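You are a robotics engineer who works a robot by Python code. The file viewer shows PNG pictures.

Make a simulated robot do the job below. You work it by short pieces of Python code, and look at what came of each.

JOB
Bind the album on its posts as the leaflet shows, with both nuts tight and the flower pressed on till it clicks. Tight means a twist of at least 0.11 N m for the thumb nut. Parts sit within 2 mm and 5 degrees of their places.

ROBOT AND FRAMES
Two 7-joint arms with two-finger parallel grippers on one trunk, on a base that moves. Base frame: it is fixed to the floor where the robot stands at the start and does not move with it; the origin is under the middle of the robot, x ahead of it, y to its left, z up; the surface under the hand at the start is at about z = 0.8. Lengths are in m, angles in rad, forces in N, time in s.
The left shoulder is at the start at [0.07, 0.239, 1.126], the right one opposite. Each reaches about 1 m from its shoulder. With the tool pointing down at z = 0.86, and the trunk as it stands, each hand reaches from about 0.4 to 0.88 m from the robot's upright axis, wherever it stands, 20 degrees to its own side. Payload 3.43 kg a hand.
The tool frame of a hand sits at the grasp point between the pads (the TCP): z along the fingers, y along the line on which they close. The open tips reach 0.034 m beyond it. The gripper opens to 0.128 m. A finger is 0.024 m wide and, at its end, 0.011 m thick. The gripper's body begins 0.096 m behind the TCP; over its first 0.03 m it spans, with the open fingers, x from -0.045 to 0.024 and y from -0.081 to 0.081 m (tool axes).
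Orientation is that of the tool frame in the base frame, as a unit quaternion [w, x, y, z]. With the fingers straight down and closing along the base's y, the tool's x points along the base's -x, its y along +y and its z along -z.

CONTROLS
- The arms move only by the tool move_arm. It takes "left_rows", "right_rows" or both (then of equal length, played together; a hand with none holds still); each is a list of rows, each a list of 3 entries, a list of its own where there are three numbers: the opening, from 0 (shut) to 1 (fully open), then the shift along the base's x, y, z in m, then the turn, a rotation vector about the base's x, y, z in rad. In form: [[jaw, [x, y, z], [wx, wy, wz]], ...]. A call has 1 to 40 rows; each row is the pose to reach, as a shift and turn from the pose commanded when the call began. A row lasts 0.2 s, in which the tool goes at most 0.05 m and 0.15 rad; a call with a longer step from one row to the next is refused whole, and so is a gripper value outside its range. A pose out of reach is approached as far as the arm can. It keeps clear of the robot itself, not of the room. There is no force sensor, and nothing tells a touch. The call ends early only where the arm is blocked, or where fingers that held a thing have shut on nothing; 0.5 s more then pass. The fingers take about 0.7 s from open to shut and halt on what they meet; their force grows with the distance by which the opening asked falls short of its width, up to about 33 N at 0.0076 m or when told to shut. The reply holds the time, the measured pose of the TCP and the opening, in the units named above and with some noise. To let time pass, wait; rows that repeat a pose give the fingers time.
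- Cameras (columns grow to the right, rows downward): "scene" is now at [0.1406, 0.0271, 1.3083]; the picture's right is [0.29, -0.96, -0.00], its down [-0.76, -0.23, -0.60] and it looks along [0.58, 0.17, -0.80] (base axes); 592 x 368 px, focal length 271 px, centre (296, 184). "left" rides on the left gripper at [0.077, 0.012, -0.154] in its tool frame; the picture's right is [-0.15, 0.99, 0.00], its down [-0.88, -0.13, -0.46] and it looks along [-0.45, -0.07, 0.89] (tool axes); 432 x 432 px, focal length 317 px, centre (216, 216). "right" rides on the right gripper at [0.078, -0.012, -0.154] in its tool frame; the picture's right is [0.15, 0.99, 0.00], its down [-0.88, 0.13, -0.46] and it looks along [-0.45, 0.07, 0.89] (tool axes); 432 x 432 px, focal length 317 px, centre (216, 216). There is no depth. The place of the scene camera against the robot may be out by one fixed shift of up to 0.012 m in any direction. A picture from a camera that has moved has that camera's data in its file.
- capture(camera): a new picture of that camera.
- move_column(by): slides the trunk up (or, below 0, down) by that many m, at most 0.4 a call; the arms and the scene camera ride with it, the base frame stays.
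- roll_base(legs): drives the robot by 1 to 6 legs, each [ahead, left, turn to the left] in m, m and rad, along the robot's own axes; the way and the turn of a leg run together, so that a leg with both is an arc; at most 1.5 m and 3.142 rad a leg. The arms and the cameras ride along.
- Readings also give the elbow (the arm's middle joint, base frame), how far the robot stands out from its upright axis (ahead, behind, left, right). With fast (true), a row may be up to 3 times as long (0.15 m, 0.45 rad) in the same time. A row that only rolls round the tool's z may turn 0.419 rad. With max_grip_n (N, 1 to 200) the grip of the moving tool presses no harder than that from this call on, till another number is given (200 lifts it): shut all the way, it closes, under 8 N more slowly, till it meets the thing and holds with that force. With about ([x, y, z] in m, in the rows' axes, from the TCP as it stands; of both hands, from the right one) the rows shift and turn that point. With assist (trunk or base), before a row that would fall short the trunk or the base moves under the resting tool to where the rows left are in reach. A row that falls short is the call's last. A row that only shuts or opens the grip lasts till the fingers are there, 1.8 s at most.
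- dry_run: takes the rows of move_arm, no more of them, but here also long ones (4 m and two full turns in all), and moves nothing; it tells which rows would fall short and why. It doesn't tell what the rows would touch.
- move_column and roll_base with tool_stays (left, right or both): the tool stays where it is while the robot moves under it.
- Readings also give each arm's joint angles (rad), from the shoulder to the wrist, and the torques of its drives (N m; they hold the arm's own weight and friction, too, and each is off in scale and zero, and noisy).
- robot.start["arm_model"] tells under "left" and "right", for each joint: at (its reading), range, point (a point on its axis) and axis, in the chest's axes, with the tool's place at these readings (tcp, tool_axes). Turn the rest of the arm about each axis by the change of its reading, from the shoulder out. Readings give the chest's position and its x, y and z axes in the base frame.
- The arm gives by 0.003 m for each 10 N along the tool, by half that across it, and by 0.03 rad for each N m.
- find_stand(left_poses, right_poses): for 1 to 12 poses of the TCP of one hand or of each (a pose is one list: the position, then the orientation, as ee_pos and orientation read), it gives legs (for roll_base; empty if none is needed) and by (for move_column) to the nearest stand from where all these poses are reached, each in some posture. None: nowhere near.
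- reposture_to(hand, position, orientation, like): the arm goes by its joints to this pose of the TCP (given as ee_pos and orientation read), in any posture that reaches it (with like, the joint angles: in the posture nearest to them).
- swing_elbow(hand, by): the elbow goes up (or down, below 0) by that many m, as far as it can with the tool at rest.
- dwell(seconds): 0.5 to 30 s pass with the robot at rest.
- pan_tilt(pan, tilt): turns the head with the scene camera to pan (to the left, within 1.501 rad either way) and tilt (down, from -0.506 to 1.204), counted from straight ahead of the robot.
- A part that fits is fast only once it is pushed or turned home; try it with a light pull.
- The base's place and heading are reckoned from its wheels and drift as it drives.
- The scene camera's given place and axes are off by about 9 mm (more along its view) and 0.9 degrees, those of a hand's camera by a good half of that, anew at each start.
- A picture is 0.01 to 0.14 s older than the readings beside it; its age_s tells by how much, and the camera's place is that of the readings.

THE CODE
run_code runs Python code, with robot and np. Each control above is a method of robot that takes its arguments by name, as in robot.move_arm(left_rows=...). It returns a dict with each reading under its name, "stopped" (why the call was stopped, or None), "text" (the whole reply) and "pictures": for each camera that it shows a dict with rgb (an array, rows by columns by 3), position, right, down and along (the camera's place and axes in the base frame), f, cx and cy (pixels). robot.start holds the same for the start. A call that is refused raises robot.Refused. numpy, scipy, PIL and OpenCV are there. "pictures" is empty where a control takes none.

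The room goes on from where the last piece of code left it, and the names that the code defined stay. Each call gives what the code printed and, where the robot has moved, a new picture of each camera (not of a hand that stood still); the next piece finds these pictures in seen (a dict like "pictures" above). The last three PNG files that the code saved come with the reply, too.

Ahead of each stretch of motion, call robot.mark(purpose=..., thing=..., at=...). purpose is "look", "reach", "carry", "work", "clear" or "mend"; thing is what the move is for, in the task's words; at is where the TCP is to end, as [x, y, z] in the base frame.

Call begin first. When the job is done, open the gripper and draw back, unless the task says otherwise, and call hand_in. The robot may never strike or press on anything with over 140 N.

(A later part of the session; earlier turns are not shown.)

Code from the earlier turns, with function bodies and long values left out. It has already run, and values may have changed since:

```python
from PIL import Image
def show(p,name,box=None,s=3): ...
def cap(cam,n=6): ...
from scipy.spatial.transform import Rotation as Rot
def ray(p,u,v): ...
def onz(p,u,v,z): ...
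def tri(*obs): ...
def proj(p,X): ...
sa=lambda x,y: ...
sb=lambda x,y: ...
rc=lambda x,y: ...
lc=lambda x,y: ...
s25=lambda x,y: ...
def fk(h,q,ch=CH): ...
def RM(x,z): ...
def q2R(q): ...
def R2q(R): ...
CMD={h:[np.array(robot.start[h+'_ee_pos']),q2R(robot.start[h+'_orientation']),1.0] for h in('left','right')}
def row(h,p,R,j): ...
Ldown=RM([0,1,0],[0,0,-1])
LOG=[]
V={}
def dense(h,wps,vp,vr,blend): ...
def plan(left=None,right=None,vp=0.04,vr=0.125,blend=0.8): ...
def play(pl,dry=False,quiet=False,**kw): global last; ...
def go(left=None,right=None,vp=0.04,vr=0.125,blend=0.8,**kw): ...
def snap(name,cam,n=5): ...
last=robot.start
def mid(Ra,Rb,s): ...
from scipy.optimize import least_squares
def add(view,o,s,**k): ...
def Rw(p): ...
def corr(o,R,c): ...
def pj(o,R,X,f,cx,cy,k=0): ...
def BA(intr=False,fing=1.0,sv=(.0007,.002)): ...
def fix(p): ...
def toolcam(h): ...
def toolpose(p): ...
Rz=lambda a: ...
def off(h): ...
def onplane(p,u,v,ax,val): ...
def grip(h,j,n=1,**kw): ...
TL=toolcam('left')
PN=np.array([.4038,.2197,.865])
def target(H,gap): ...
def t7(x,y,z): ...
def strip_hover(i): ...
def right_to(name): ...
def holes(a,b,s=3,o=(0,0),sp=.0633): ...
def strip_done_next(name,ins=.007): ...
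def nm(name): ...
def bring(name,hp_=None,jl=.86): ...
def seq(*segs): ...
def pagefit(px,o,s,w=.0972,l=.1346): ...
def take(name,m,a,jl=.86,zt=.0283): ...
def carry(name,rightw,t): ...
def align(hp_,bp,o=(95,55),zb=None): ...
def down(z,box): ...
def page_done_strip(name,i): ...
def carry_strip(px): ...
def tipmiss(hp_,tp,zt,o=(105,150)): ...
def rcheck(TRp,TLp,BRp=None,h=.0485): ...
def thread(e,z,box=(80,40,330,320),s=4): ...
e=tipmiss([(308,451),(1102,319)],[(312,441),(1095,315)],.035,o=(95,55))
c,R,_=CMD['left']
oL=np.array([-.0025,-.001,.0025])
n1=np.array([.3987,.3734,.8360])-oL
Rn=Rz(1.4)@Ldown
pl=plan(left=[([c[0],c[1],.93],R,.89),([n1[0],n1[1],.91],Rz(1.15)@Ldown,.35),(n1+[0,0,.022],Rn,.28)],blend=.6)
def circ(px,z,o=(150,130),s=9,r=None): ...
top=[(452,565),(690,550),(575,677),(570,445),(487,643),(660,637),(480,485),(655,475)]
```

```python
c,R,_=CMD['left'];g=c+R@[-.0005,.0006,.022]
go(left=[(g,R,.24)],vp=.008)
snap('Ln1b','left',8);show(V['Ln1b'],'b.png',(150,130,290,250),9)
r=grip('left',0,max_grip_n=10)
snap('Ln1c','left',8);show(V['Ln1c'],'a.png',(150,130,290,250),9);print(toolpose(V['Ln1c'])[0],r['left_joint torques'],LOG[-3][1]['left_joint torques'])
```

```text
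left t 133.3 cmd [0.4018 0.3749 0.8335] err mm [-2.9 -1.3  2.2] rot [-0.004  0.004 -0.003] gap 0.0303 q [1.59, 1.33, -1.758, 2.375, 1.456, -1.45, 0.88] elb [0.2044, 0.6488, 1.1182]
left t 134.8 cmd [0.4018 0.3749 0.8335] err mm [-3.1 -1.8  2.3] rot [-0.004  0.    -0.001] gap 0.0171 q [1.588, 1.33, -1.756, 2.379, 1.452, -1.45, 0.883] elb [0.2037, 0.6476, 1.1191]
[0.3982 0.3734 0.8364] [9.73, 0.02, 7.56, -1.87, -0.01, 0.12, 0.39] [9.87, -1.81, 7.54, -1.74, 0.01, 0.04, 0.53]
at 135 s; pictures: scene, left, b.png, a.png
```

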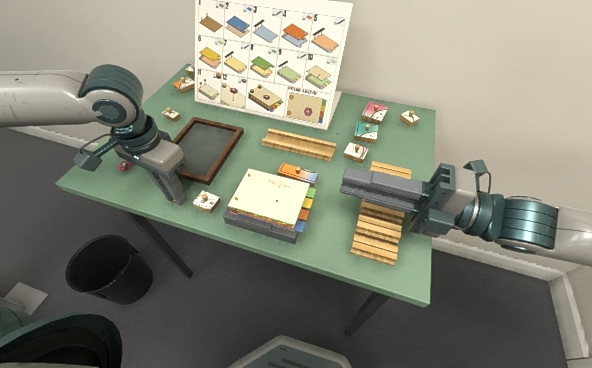

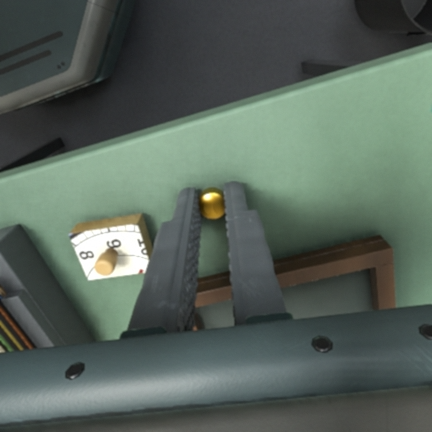

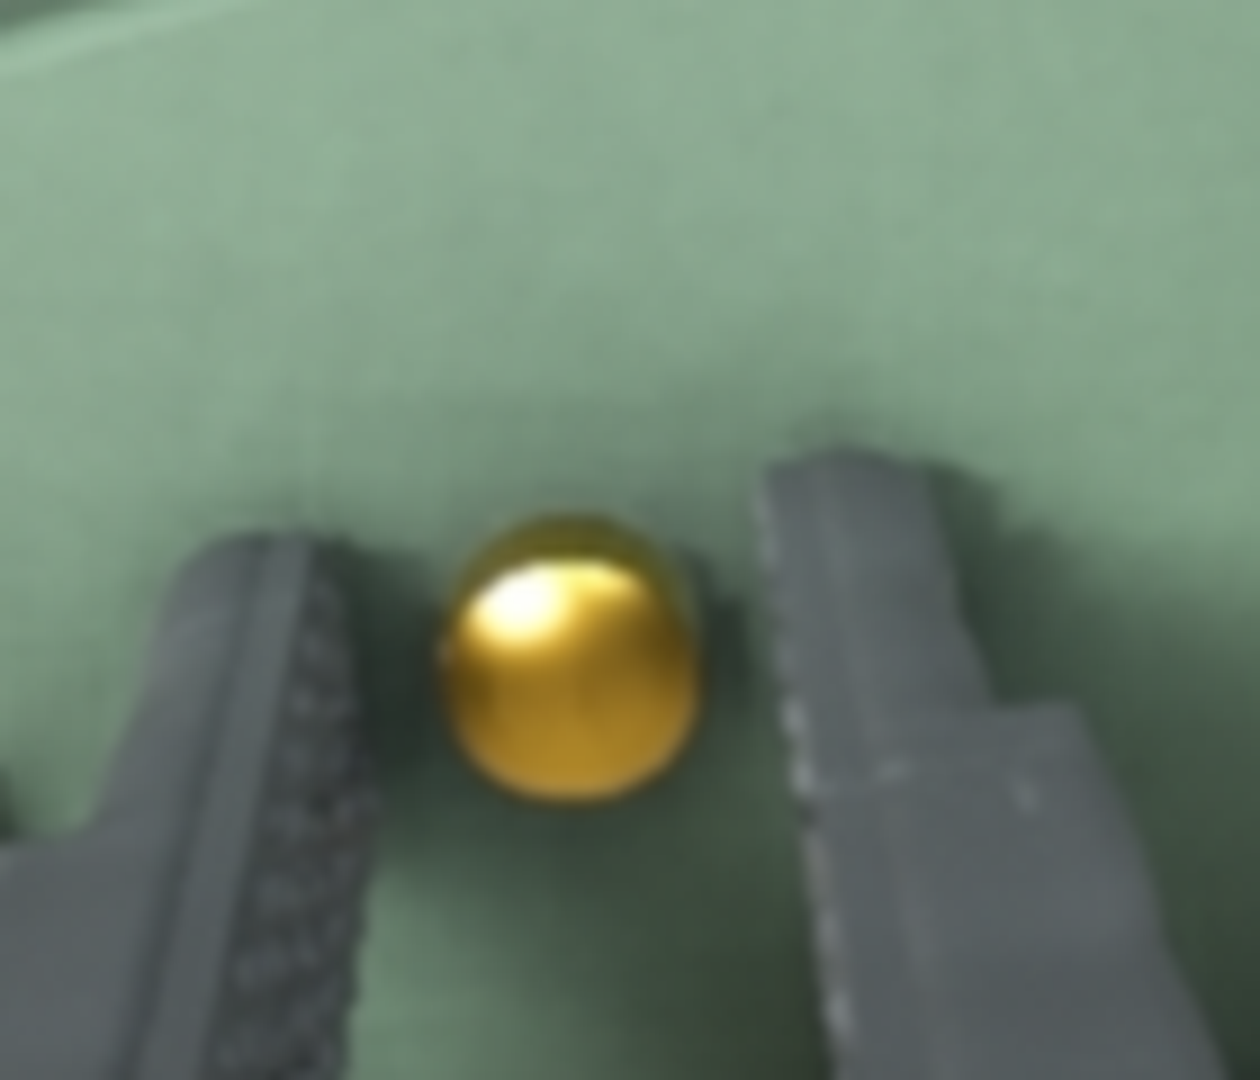

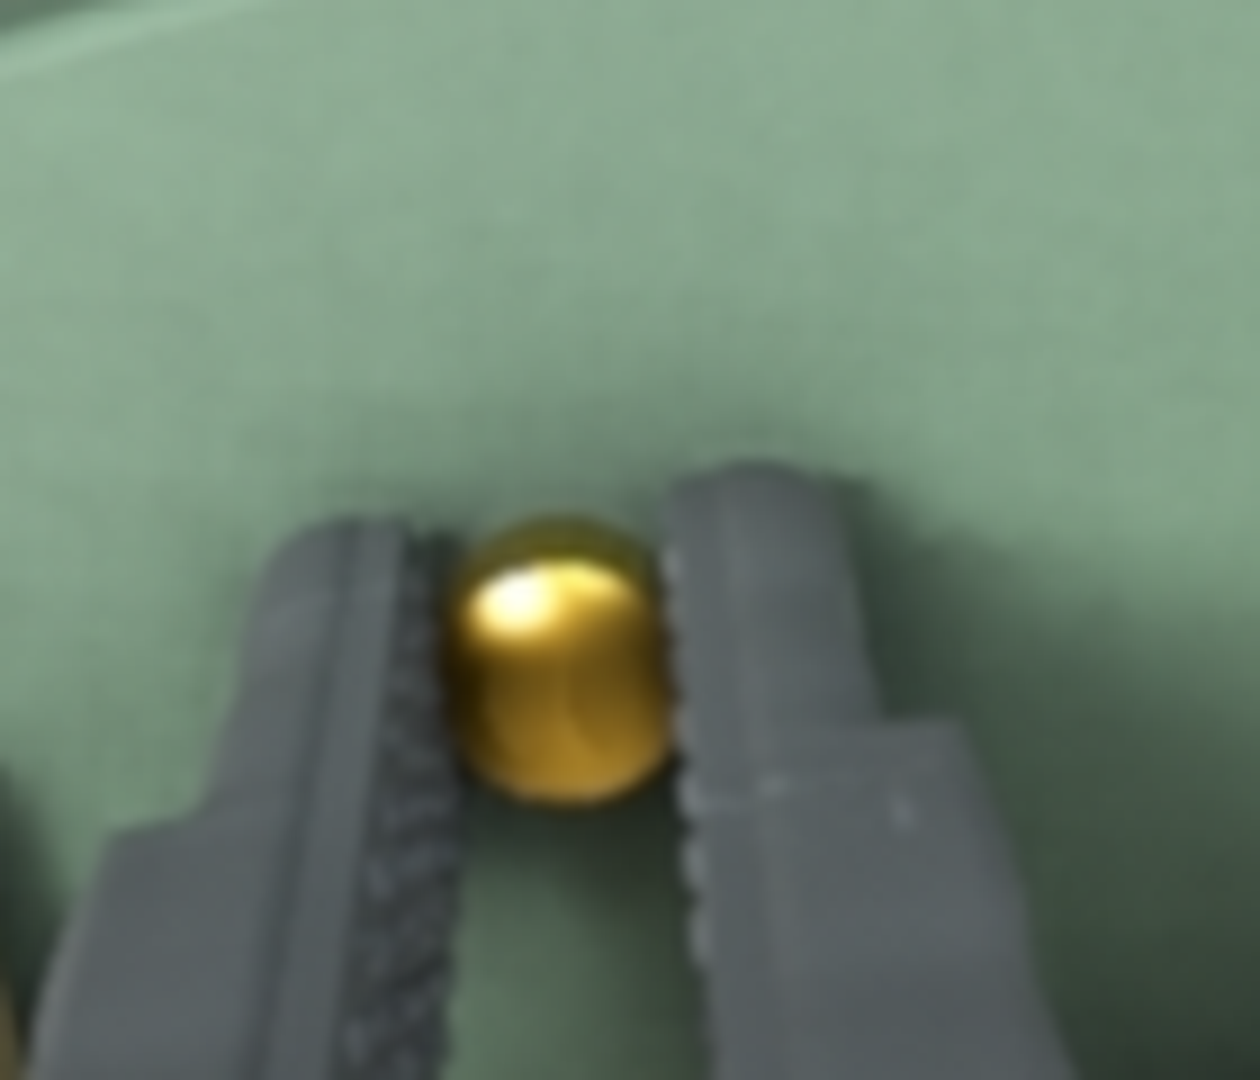

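```python
print(circ([(443,690),(700,670),(572,804),(570,558),(480,768),(668,762),(470,605),(660,588)],.028),onz(TL,150+565/9,130+510/9,.036))
N1=circ([(566,806),(562,558),(478,772),(655,770),(470,603),(648,588)],.028,r=.0093);print(N1)
Rs=Rz(2.72)@Ldown
oL=np.array([-.0028,-.001,.0025])
t=np.array([PN[0],PN[1],.8645+.036+.005])-oL
c,R,_=CMD['left']
robot.mark(purpose='carry',thing='thumb nut',at=(t-[0,0,.008]).tolist())
pl=plan(left=[([c[0],c[1],.89],R,0),([c[0],c[1]-.04,.93],Rz(1.8)@Ldown,0),([t[0],t[1],.93],Rs,0),(t,Rs,0)],blend=.6)
d=play(pl,dry=True);assert 'every row' in d,d
r=play(pl);print(r['text'])
snap('Lp1','left',8);show(V['Lp1'],'a.png',(60,20,340,260),5);print(toolpose(V['Lp1'])[0])
snap('Rp1','right',8);show(V['Rp1'],'b.png',(255,100,335,200),11)
```

```text
[-0.0004  0.0002  0.0093] [0.0094 0.0012 0.036 ]
[-0.0005 -0.0002  0.009 ]
left t 138.1 cmd [0.4066 0.2207 0.903 ] err mm [-3.2 -0.6  3.4] rot [-0.002  0.003 -0.006] gap 0.017 q [1.738, 0.901, -1.693, 2.45, 1.642, -1.494, 2.684] elb [0.3576, 0.555, 1.1684]
time: 138.1
left_ee_pos: [0.4034, 0.2201, 0.9064]
left_orientation: [-0.002, -0.541, 0.841, 0.0]
left_finger_gap: 0.017
left_joint angles: [1.738, 0.901, -1.693, 2.45, 1.642, -1.494, 2.684]
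left_joint torques: [15.2, -1.86, 7.26, -2.56, -0.12, 0.23, 0.55]
left_elbow: [0.3576, 0.555, 1.1684]
right_ee_pos: [0.4303, -0.0137, 0.9574]
right_orientation: [0.707, -0.706, 0.014, -0.014]
right_finger_gap: 0.0218
right_joint angles: [1.321, 0.937, -1.808, 2.292, 0.695, 0.246, -1.119]
right_joint torques: [23.99, 1.09, 9.39, 3.4, 0.1, 0.99, 0.03]
right_elbow: [0.3414, -0.5666, 1.0455]
left joints allow a turn about the tool's z of: [5.585, -0.349]
trunk travel left (down, up): [-0.601, 0.339]
robot x, y, heading: [-0.0022, 0.0001, 0.002]
stands out: [0.524, 0.299, 0.628, 0.641]
chest position: [0.0041, 0.0003, 1.1208]
chest axes: [[1.0, 0.0, -0.0035], [0.0, 1.0, -0.0001], [0.0035, 0.0001, 1.0]]
head pan, tilt: [0.293, 0.92]
[0.4043 0.219  0.906 ]
at 138 s; pictures: scene, left, a.png, b.png
```

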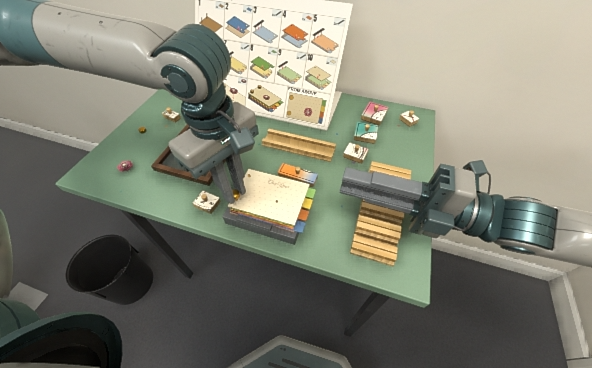

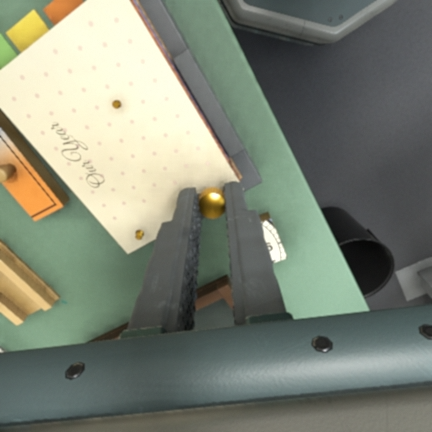

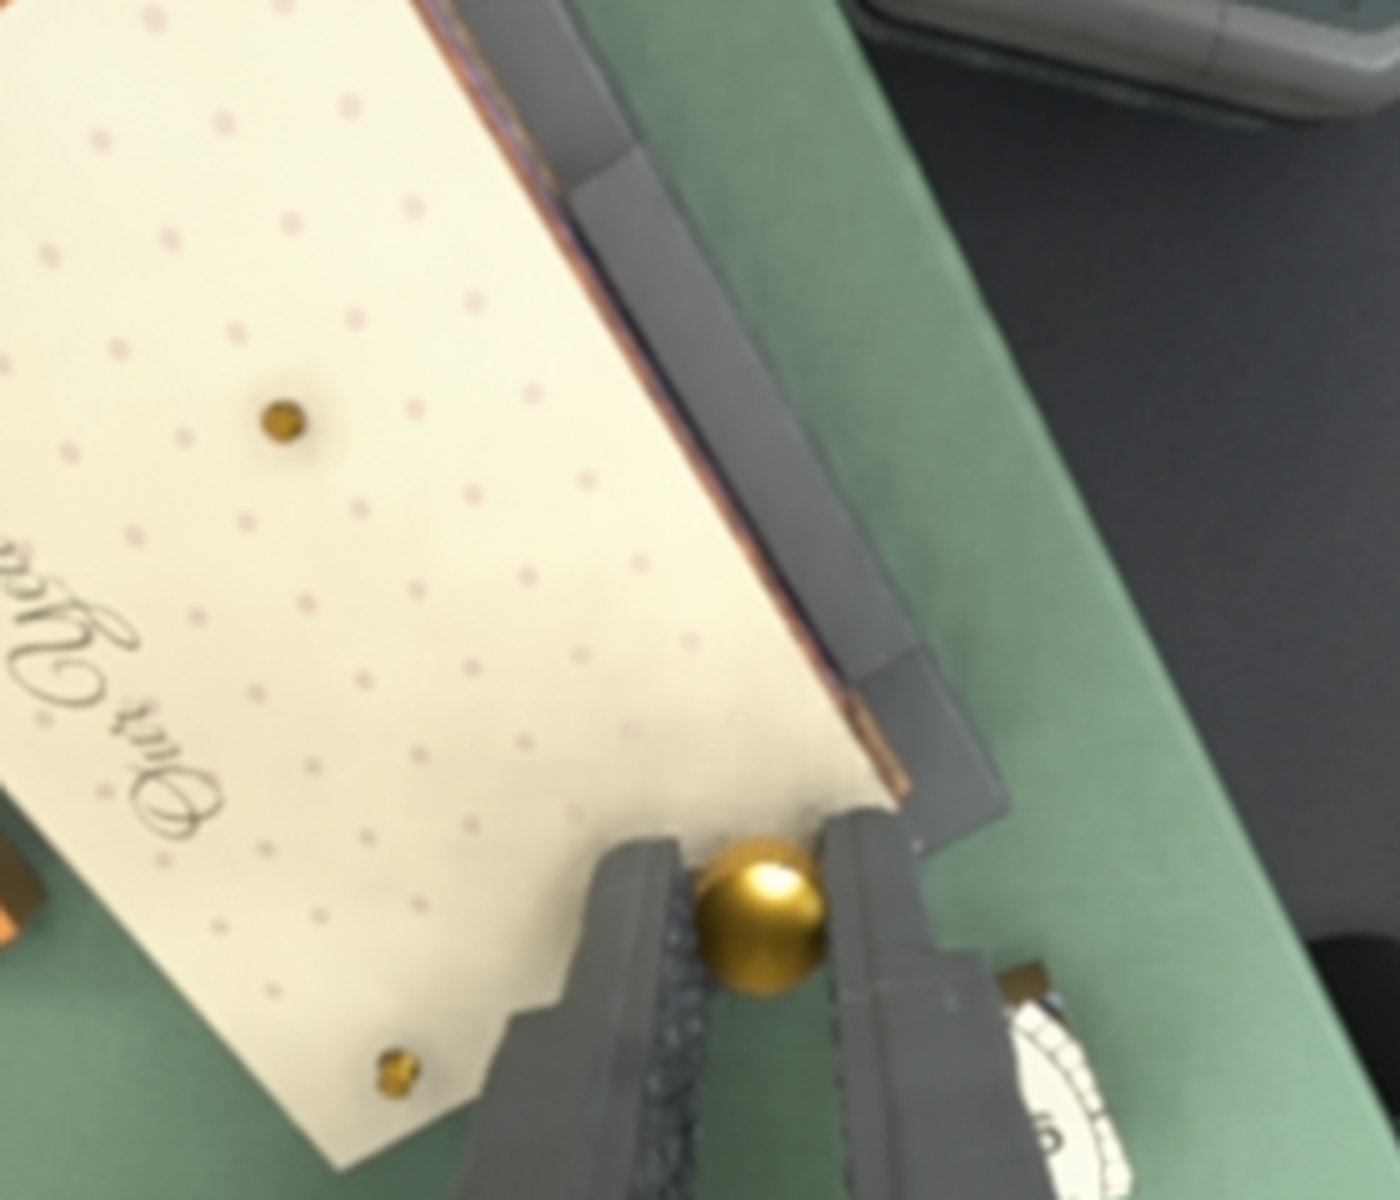

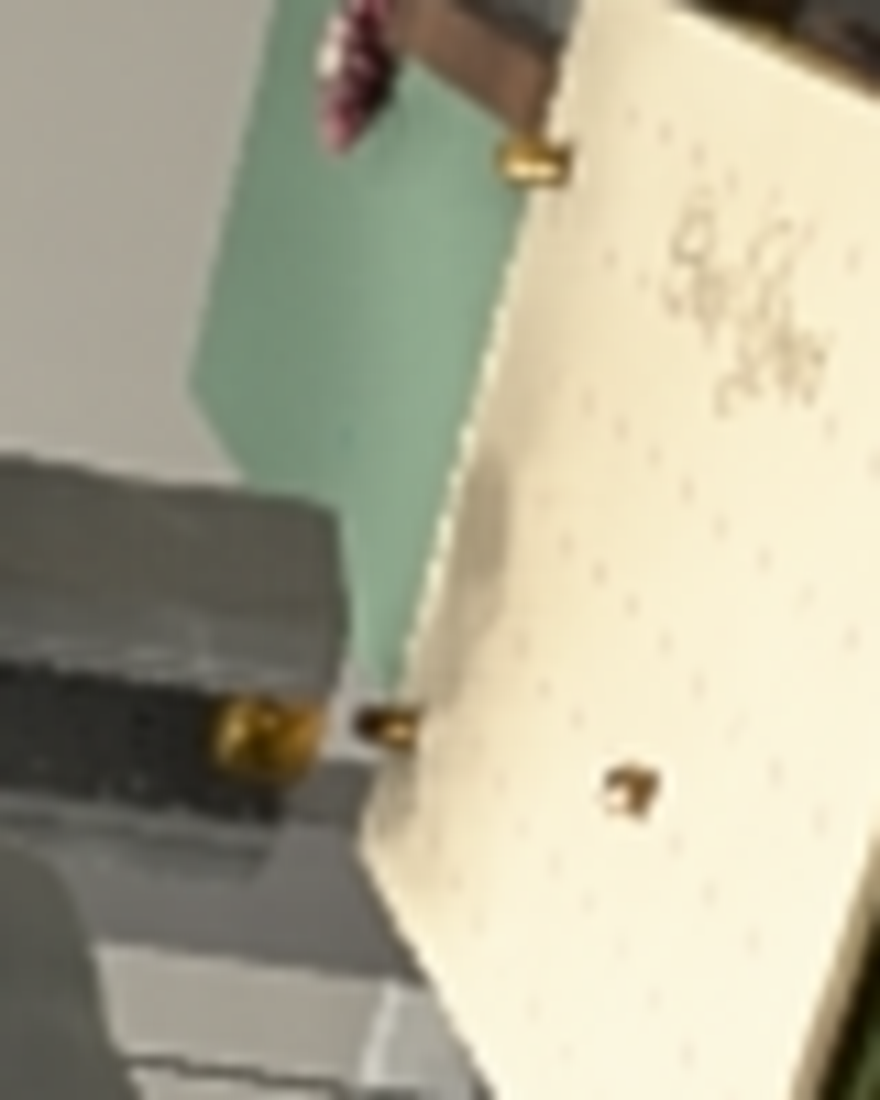

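```python
from scipy.ndimage import gaussian_filter,maximum_filter,minimum_filter
def dots(p):
    im=p['rgb'];g=np.log(im[...,1]+5);d=gaussian_filter(g,3)-gaussian_filter(g,1.2)
    rng=maximum_filter(gaussian_filter(g,1),11)-minimum_filter(gaussian_filter(g,1),11)
    ok=(d==maximum_filter(d,7))&(d>.008)&(rng<.35)&(im[...,0]>90)&(im[...,0]>=im[...,1])&(im[...,2]>.6*im[...,0])
    out=[]
    for y,x in zip(*np.where(ok)):
        if 2<x<429 and 2<y<429:
            dx=.5*(d[y,x-1]-d[y,x+1])/(d[y,x-1]-2*d[y,x]+d[y,x+1]);dy=.5*(d[y-1,x]-d[y+1,x])/(d[y-1,x]-2*d[y,x]+d[y+1,x])
            out.append([x+.5+dx,y+.5+dy])
    return np.array(out)
zc=.0283
f4=lambda x,y,z=zc:onz(TL,80+x/4,40+y/4,z)
D=np.array([onz(TL,u,v,zc) for u,v in dots(V['Lcover'])])
D=D[(abs(D[:,1])<.046)&(D[:,0]<.045)&(D[:,0]>-.064)&~((D[:,1]>.022)&(D[:,1]<.044)&(D[:,0]<.017)&(D[:,0]>-.036))]
hN,hF=f4(233,318),f4(689,241);O=(hN+hF)/2
MD=D-O
MP={'N':f4(224,319,zc-.0065)-O,'F':f4(688,242,zc-.0065)-O,'stud':f4(478,794,zc-.004)-O,'hN':hN-O,'hF':hF-O,'cFL':f4(827,139)-O,'cNL':f4(82,268)-O}
print(len(MD),MP)
tc_,Rc_=toolpose(V['Lcover']);CW=(tc_+Rc_@O,Rz(np.arctan2(-Rc_[0,0],Rc_[1,0]))@Ldown);print(CW)
def coverfit(p,vis=None):
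    t,R=toolpose(p);R0=R.T@CW[1];t0=R.T@(CW[0]-t);Dp=dots(p);x=np.zeros(6)
    T=lambda x,M:(M@(R0@Rot.from_rotvec(x[3:]).as_matrix()).T)+t0+x[:3]
    for th in(7,3,1.2,.8):
        uv=proj(TL,T(x,MD));dd=np.linalg.norm(uv[:,None]-Dp[None],axis=2);j=dd.argmin(1);k=dd.min(1)<th
        s=least_squares(lambda x:np.r_[(proj(TL,T(x,MD[k]))-Dp[j[k]]).ravel()/.25,x[3:5]/.006,x[2]/.0015],x,loss='soft_l1',x_scale=.001);x=s.x
    print('dots',k.sum(),'rms',np.sqrt((s.fun[:-3]**2).mean())*.25,'x',x)
    return {n:T(x,m) for n,m in MP.items()}
F=coverfit(V['Lp1']);print(F,{n:((proj(TL,m)-[60,20])*5).round() for n,m in F.items()})
print(circ([(762,996),(760,860),(714,977),(810,975),(712,884),(806,876)],.028,o=(60,20),s=5,r=.0093))
```

```text
52 {'N': array([ 0.0006, -0.0314, -0.0065]), 'F': array([ 0.0011,  0.0311, -0.0065]), 'stud': array([-0.079 , -0.0108, -0.004 ]), 'hN': array([-0.0003, -0.0318,  0.    ]), 'hF': array([0.0003, 0.0318, 0.    ]), 'cFL': array([0.0103, 0.051 , 0.    ]), 'cNL': array([ 0.0092, -0.0505,  0.    ])}
(array([0.4349, 0.2176, 0.8596]), array([[ 0.0433,  0.9991,  0.    ],
       [ 0.9991, -0.0433,  0.    ],
       [ 0.    ,  0.    , -1.    ]]))
dots 51 rms 0.09882818166912098 x [-0.0004 -0.0001  0.0025  0.0071 -0.0021  0.0008]
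{'N': array([-0.0008,  0.0007,  0.0422]), 'F': array([-0.0247, -0.057 ,  0.0425]), 'stud': array([ 0.0652, -0.0483,  0.0448]), 'hN': array([0.0003, 0.0008, 0.0487]), 'hF': array([-0.0243, -0.058 ,  0.049 ]), 'cFL': array([-0.0407, -0.072 ,  0.049 ]), 'cNL': array([-0.0015,  0.0216,  0.0486])} {'N': array([772., 887.]), 'F': array([ 399., 1094.]), 'stud': array([282., 432.]), 'hN': array([771., 861.]), 'hF': array([ 401., 1069.]), 'cFL': array([ 338., 1174.]), 'cNL': array([923., 852.])}
[-0.0003 -0.0005  0.009 ]
at 138 s; pictures: none, as the robot has not moved
```

```python
def nutview(n):
    snap('L'+n,'left',8);snap('R'+n,'right',8)
    show(V['L'+n],'a.png',(150,130,290,250),7);show(V['R'+n],'b.png',(255,95,335,190),11)
    print(last['left_joint torques'],last['left_ee_pos'],toolpose(V['L'+n])[0])
    try:
        F=coverfit(V['L'+n]);print('N',F['N'],'F',F['F'],'stud',F['stud']);return F
    except Exception as e: print(e)
c,R,_=CMD['left'];c=c+R@[0,.0007,0]
go(left=[(c-[0,0,.004],R,0),(c-[0,0,.010],R,0)],vp=.003,blend=.3)
F=nutview('p2')
```

```text
left t 139.5 cmd [0.406 0.221 0.893] err mm [-3.9 -1.3  3.7] rot [-0.002  0.003  0.001] gap 0.0171 q [1.719, 0.897, -1.702, 2.452, 1.618, -1.489, 2.697] elb [0.36, 0.555, 1.1602]
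[13.81, -2.48, 5.6, -3.06, -0.45, 0.35, 0.49] [0.4021, 0.2197, 0.8967] [0.4034 0.2184 0.897 ]
dots 50 rms 0.13266887575276443 x [-0.0011 -0.0002  0.0028  0.0063 -0.001  -0.0017]
N [-0.0022  0.0001  0.0335] F [-0.0258 -0.0578  0.0337] stud [ 0.0641 -0.0485  0.036 ]
at 139 s; pictures: scene, left, a.png, b.png
```

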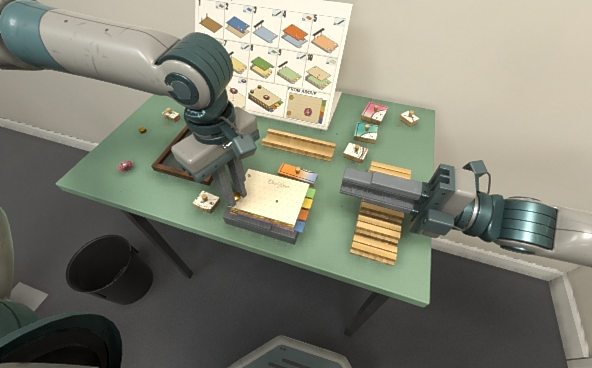

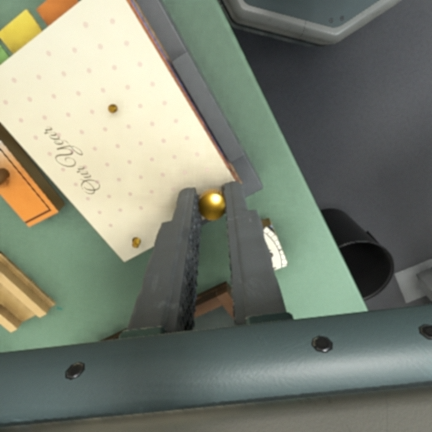

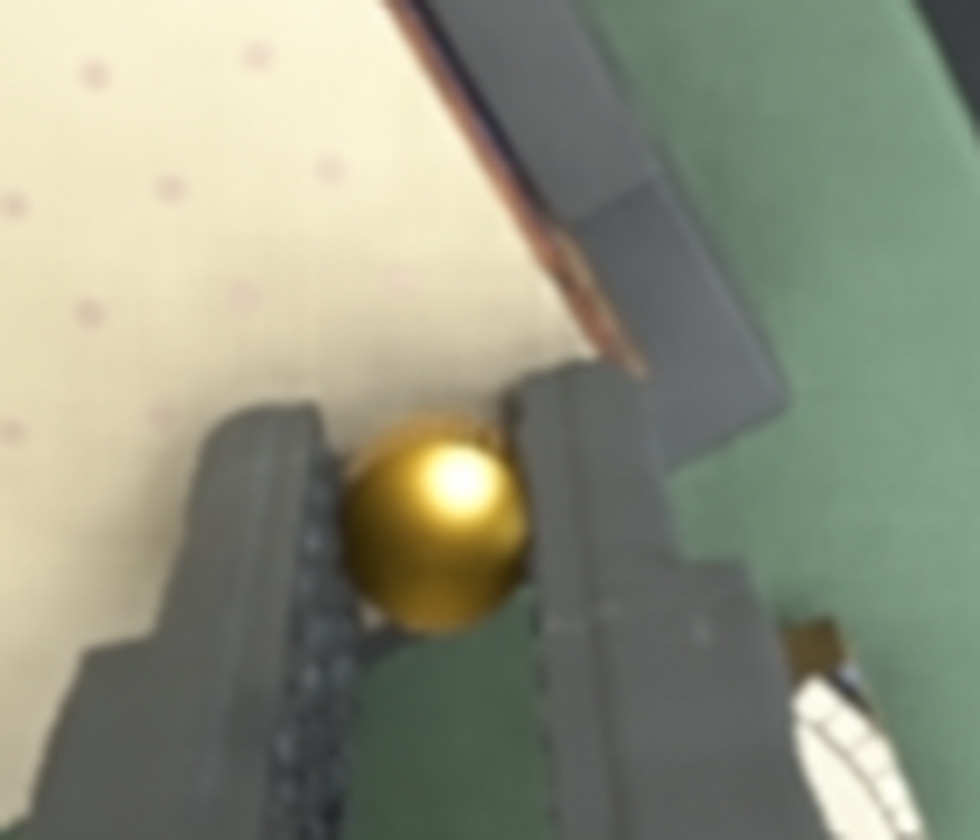

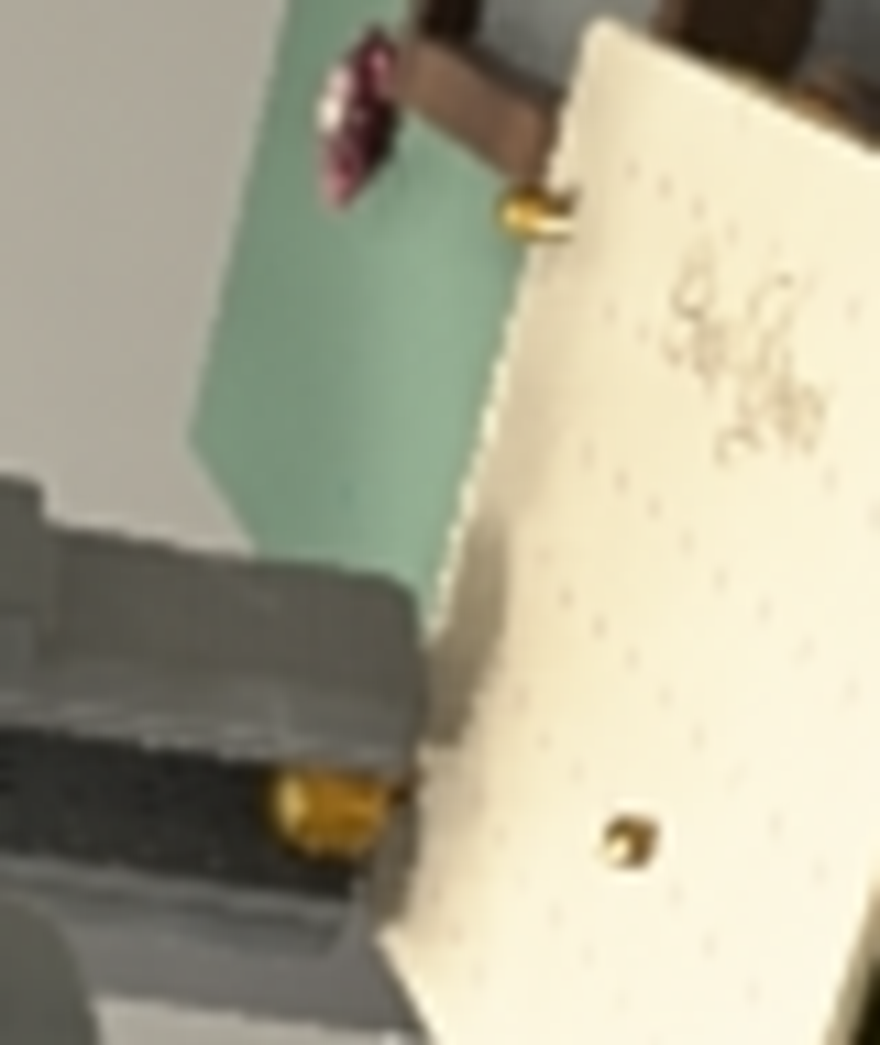

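```python
def tile(items,name,cols=2):
    ims=[Image.fromarray(np.clip(p['rgb'],0,255).astype('uint8')).crop(b).resize(((b[2]-b[0])*s,(b[3]-b[1])*s),Image.BICUBIC) for p,b,s in items]
    w=max(i.width for i in ims);h=max(i.height for i in ims);o=Image.new('RGB',(w*cols,h*((len(ims)+cols-1)//cols)))
    for k,i in enumerate(ims): o.paste(i,(w*(k%cols),h*(k//cols)))
    o.save(name)
tile([(V[n],(192,180,234,226),16) for n in('Lp1','Lp2')],'a.png')
tile([(V[n],(270,150,302,182),20) for n in('Rcov','Rp1','Rp2')],'b.png')
tile([(V[n],(122,222,154,256),20) for n in('Lp1','Lp2')],'c.png')
pr=fix(V['Rcov'])
for n,(u,v) in dict(Ntop=(134,603),Nbase=(183,610),Ftop=(241,194),Fbase=(292,202)).items(): print(n,onplane(pr,270+u/8,90+v/8,1,.2197 if n[0]=='N' else .2172))
print(proj(TL,F['F']),proj(TL,F['hF']))
```

```text
Ntop [0.4028 0.2197 0.8657]
Nbase [0.4028 0.2197 0.8577]
Ftop [0.4662 0.2172 0.8657]
Fbase [0.4662 0.2172 0.858 ]
[136.4873 246.7437] [136.923  241.4923]
at 139 s; pictures: a.png, b.png, c.png
```

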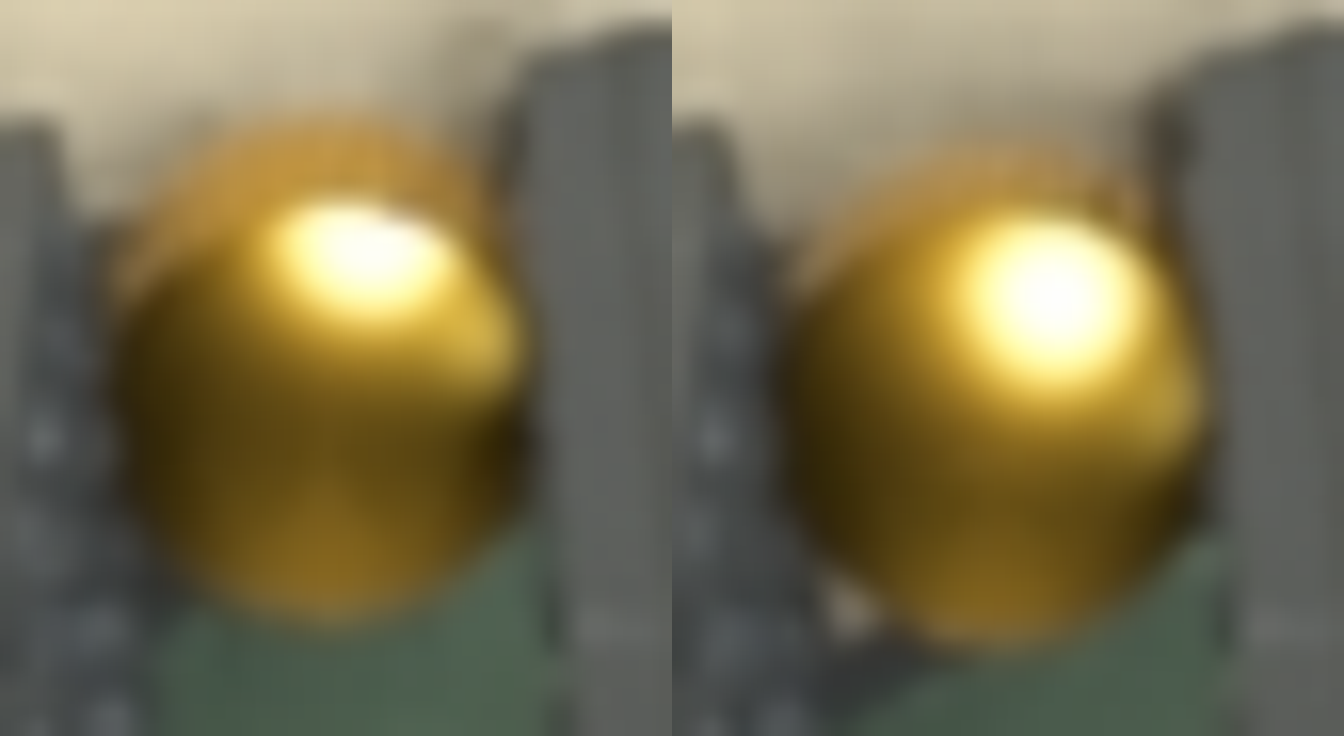

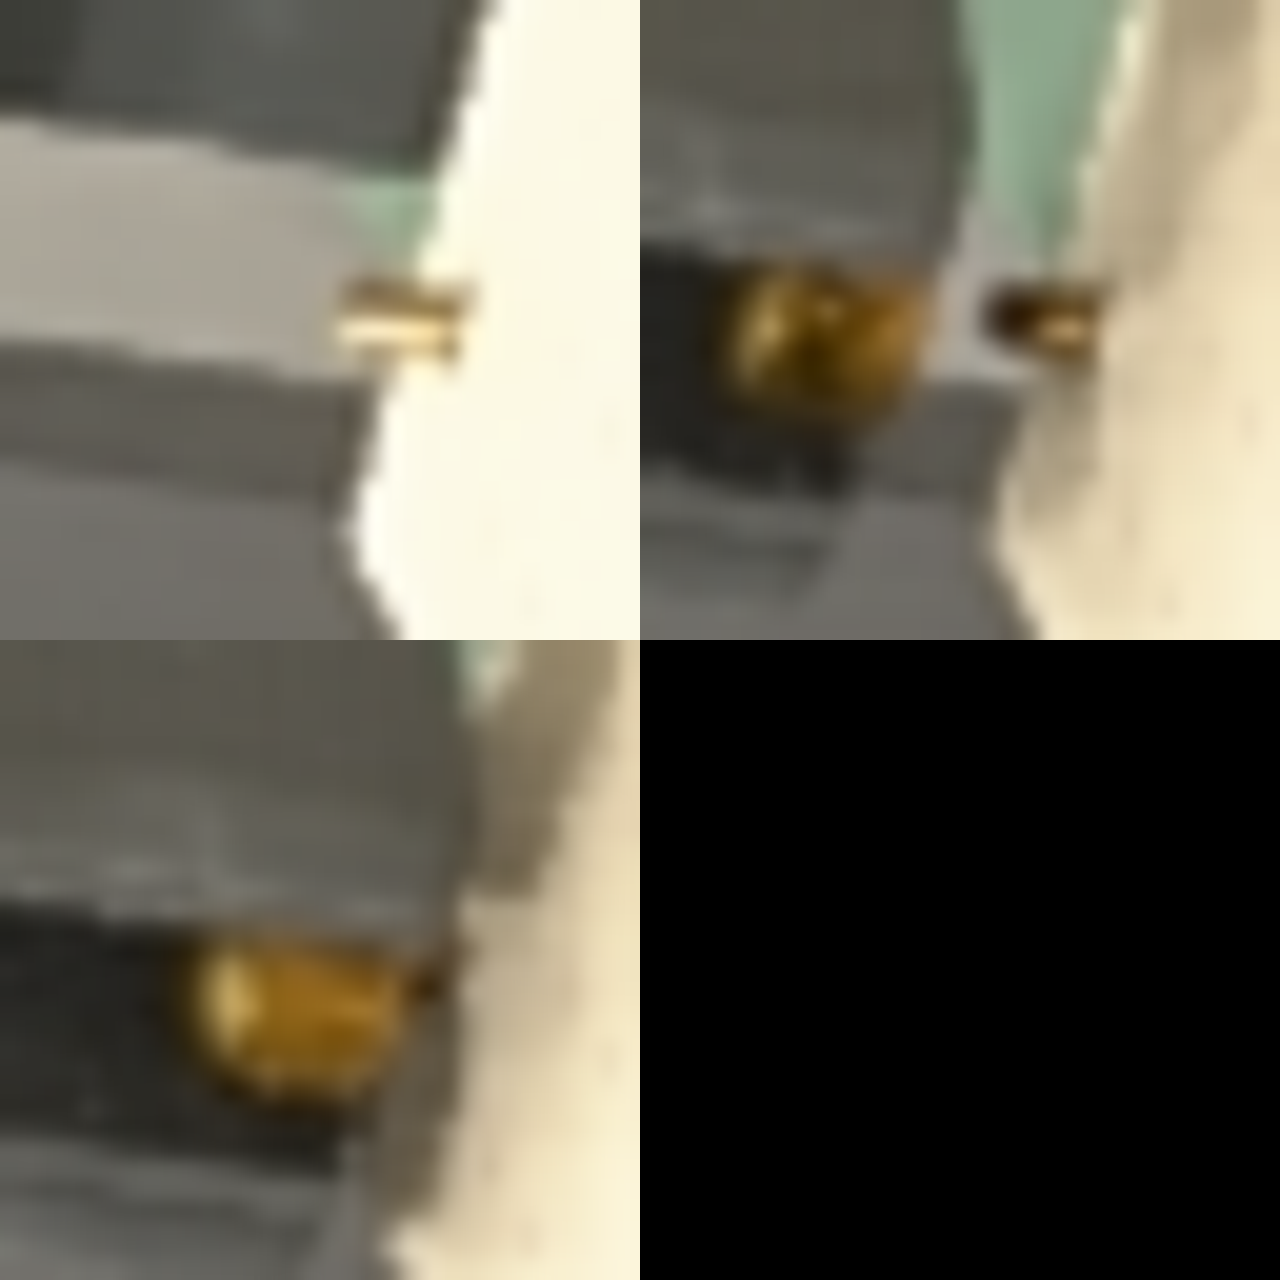

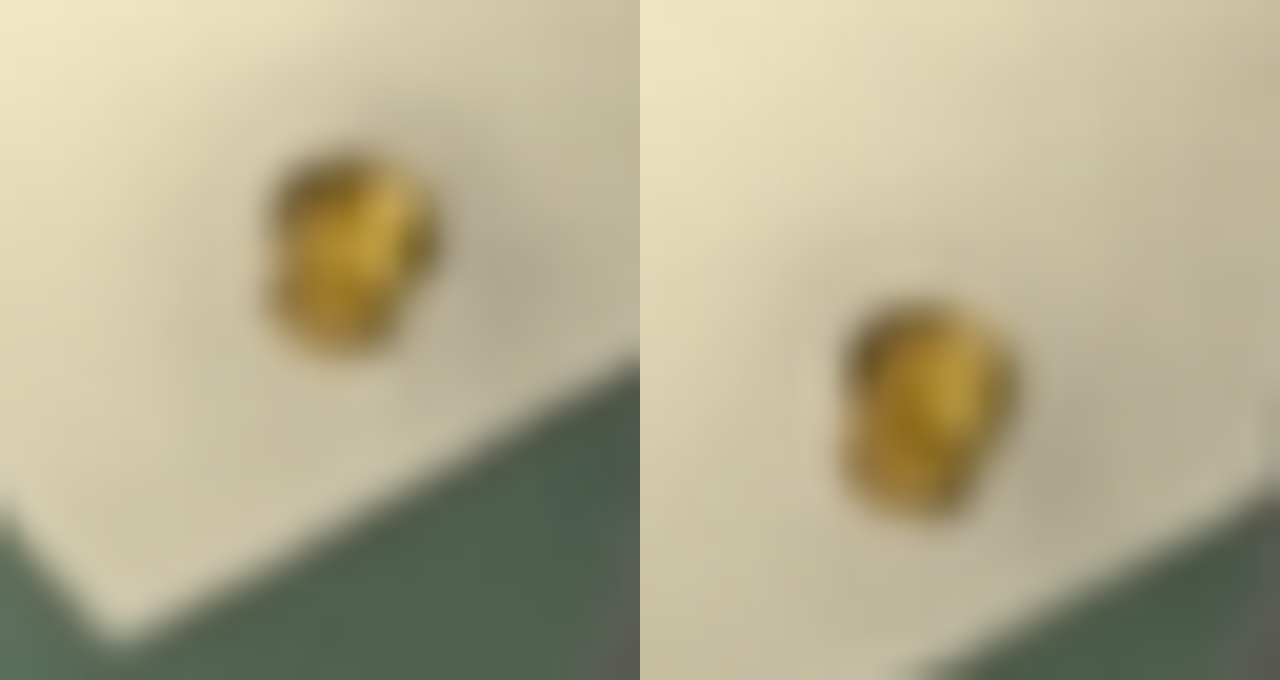

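```python
c,R,_=CMD['left'];c=c+R@[-.0009,-.0002,0]
go(left=[(c,R,0)])
F=nutview('p3')
tile([(V[n],(192,180,234,226),11) for n in('Lp1','Lp2','Lp3')],'a.png',3)
tile([(V[n],(270,150,302,182),15) for n in('Rp1','Rp2','Rp3')],'b.png',3)
```

```text
left t 140.5 cmd [0.4065 0.2217 0.893 ] err mm [-3.1 -0.9  1.9] rot [-0.002  0.003  0.001] gap 0.017 q [1.716, 0.902, -1.705, 2.452, 1.611, -1.485, 2.691] elb [0.3597, 0.5563, 1.1597]
[15.41, -1.36, 7.21, -3.21, -0.35, -0.09, 0.45] [0.4034, 0.2208, 0.8949] [0.404  0.22   0.8956]
dots 50 rms 0.13994549886751215 x [-0.0015 -0.001   0.002   0.0073 -0.0026  0.0106]
N [-0.0013 -0.0007  0.0313] F [-0.0241 -0.0589  0.0315] stud [ 0.0656 -0.0485  0.034 ]
at 140 s; pictures: scene, a.png, b.png
```

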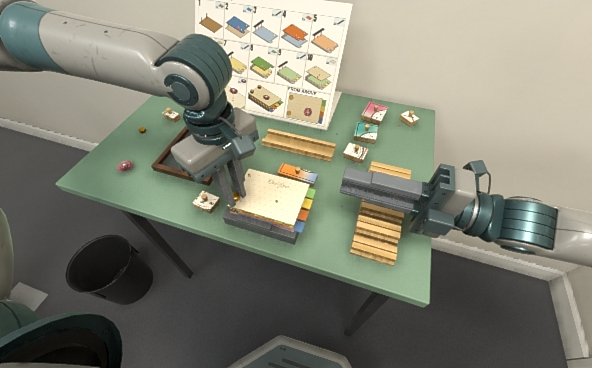

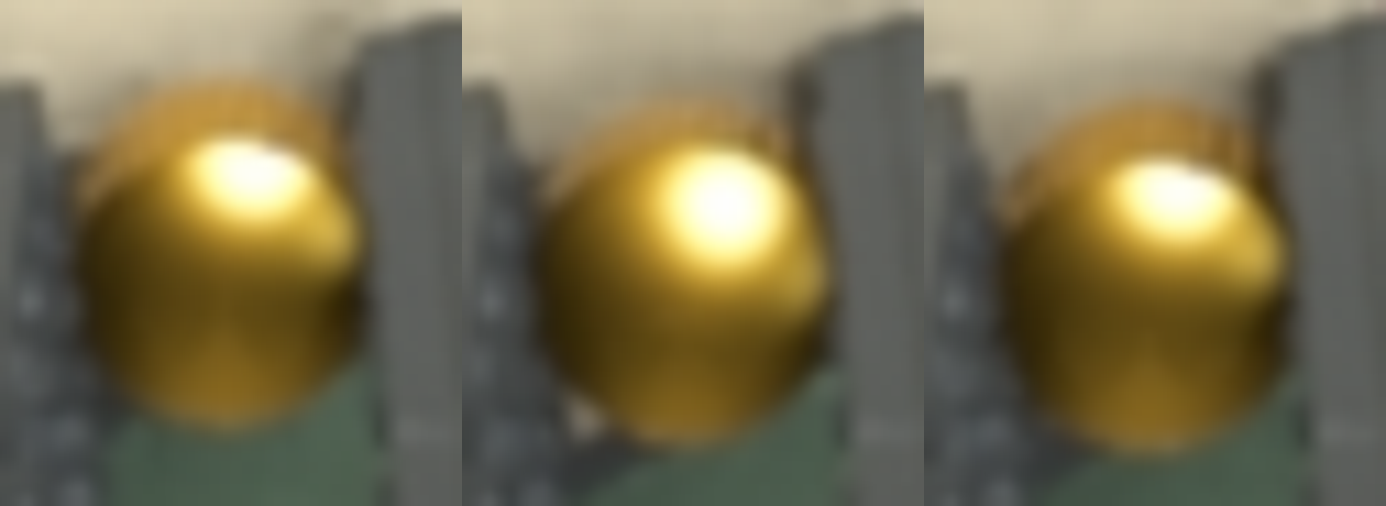

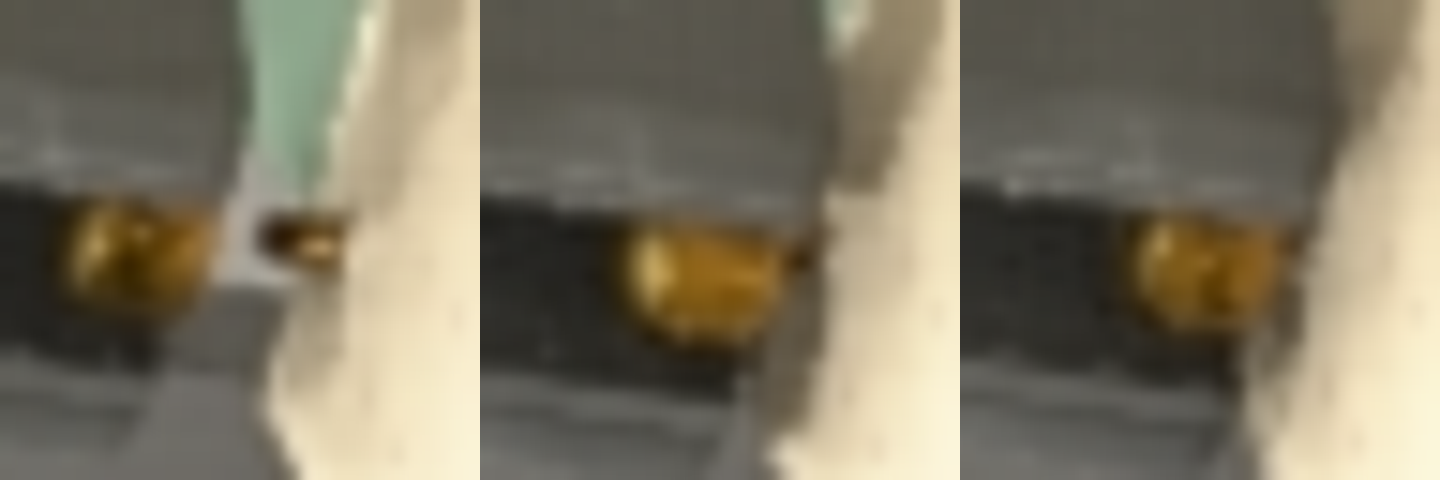

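```python
def turn(a,dz=0,d=(0,0,0),step=.35,j=None,**kw):
    c,R,j0=CMD['left'];n=int(np.ceil(abs(a)/step));j=j0 if j is None else j
    r=play({'left':[(c+(np.array(d)+[0,0,-dz])*(i/n)**.6,R@Rz(a*i/n),j) for i in range(1,n+1)]},**kw)
    print(r['left_joint torques']);return r
robot.mark(purpose='work',thing='thumb nut',at=(CMD['left'][0]-[0,0,.003]).tolist())
turn(2.75,dz=.0012)
F=nutview('p4')
```

```text
left t 142.6 cmd [0.4065 0.2217 0.8918] err mm [-3.  -1.2  2.7] rot [ 0.     0.003 -0.001] gap 0.017 q [1.682, 0.901, -1.67, 2.45, 1.606, -1.51, -0.058] elb [0.3595, 0.5551, 1.1504]
[16.27, -0.8, 7.6, -3.62, -0.88, 0.08, 0.44]
[16.27, -0.8, 7.6, -3.62, -0.88, 0.08, 0.44] [0.4035, 0.2205, 0.8945] [0.4043 0.2205 0.8942]
dots 15 rms 0.05638408819208515 x [ 0.0007  0.001   0.0032 -0.0018 -0.0023  0.0162]
N [0.0003 0.0002 0.0314] F [-0.0009  0.0627  0.0312] stud [-0.0798  0.0187  0.0336]
at 143 s; pictures: scene, left, a.png, b.png
```

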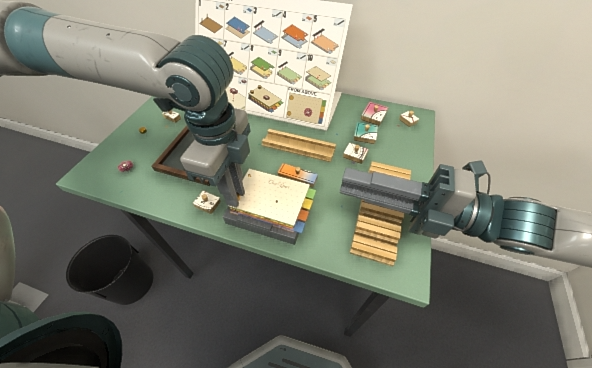

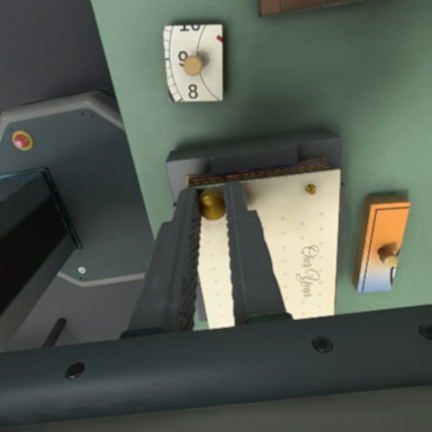

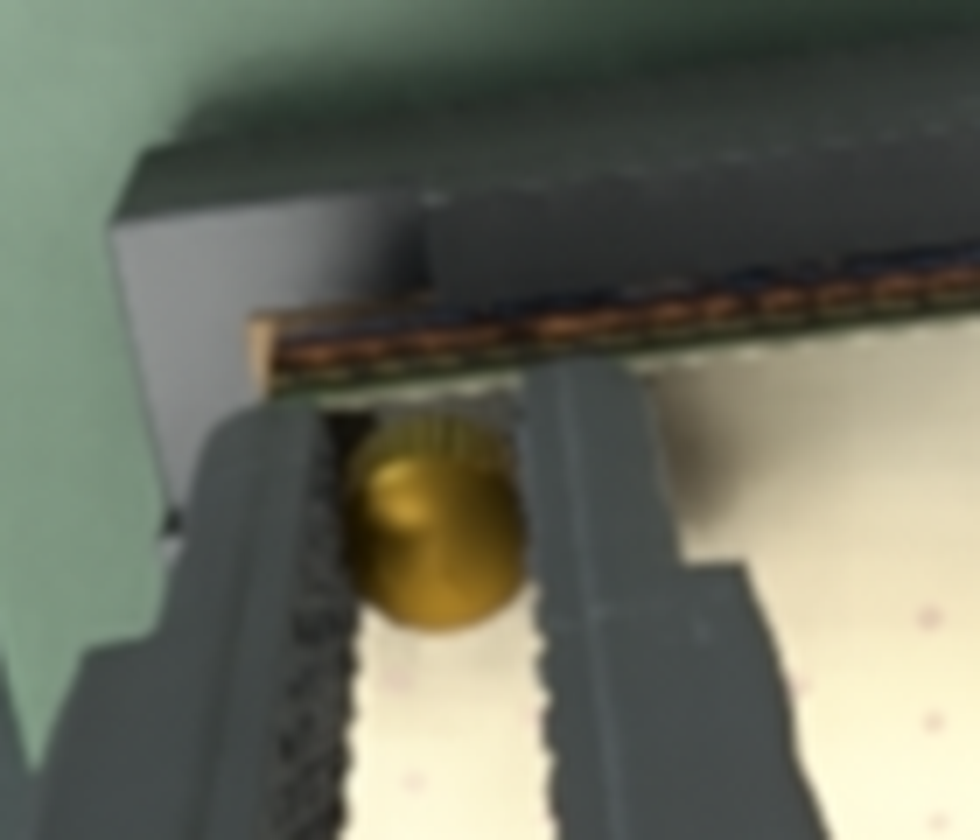

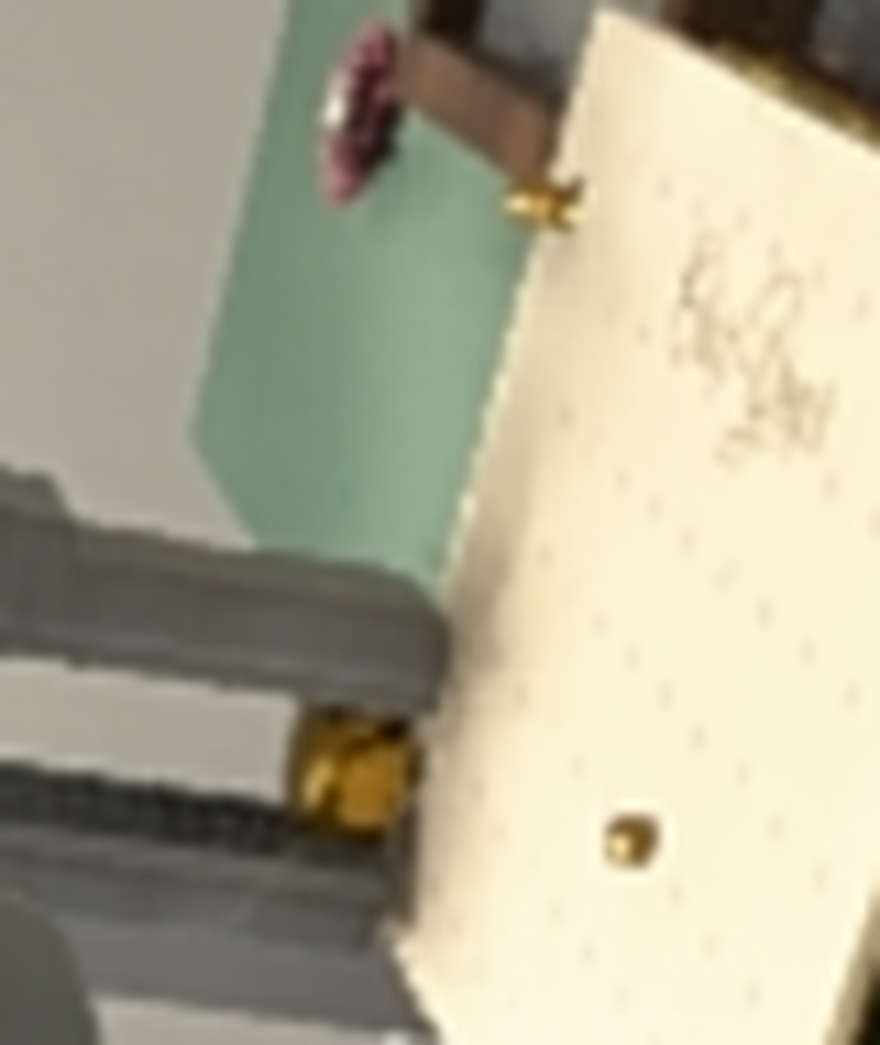

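```python
turn(2.75,dz=.0008)
F=nutview('p5')
tile([(V[n],(270,150,302,182),15) for n in('Rp3','Rp4','Rp5')],'c.png',3)
```

```text
left t 144.8 cmd [0.4065 0.2217 0.891 ] err mm [-2.2 -0.2  3.3] rot [ 0.001  0.004 -0.009] gap 0.017 q [1.656, 0.904, -1.637, 2.449, 1.606, -1.531, -2.815] elb [0.3577, 0.5542, 1.1448]
[14.99, -0.49, 7.38, -4.09, -0.99, 0.19, 0.46]
[14.99, -0.49, 7.38, -4.09, -0.99, 0.19, 0.46] [0.4043, 0.2215, 0.8943] [0.4042 0.2206 0.8949]
dots 39 rms 0.11672494078161637 x [-0.0012 -0.0019  0.0014  0.0039 -0.0023  0.0141]
N [-0.0009 -0.0012  0.0302] F [ 0.0237 -0.0587  0.0301] stud [0.0803 0.0118 0.0324]
at 145 s; pictures: scene, left, a.png, b.png, c.png
```

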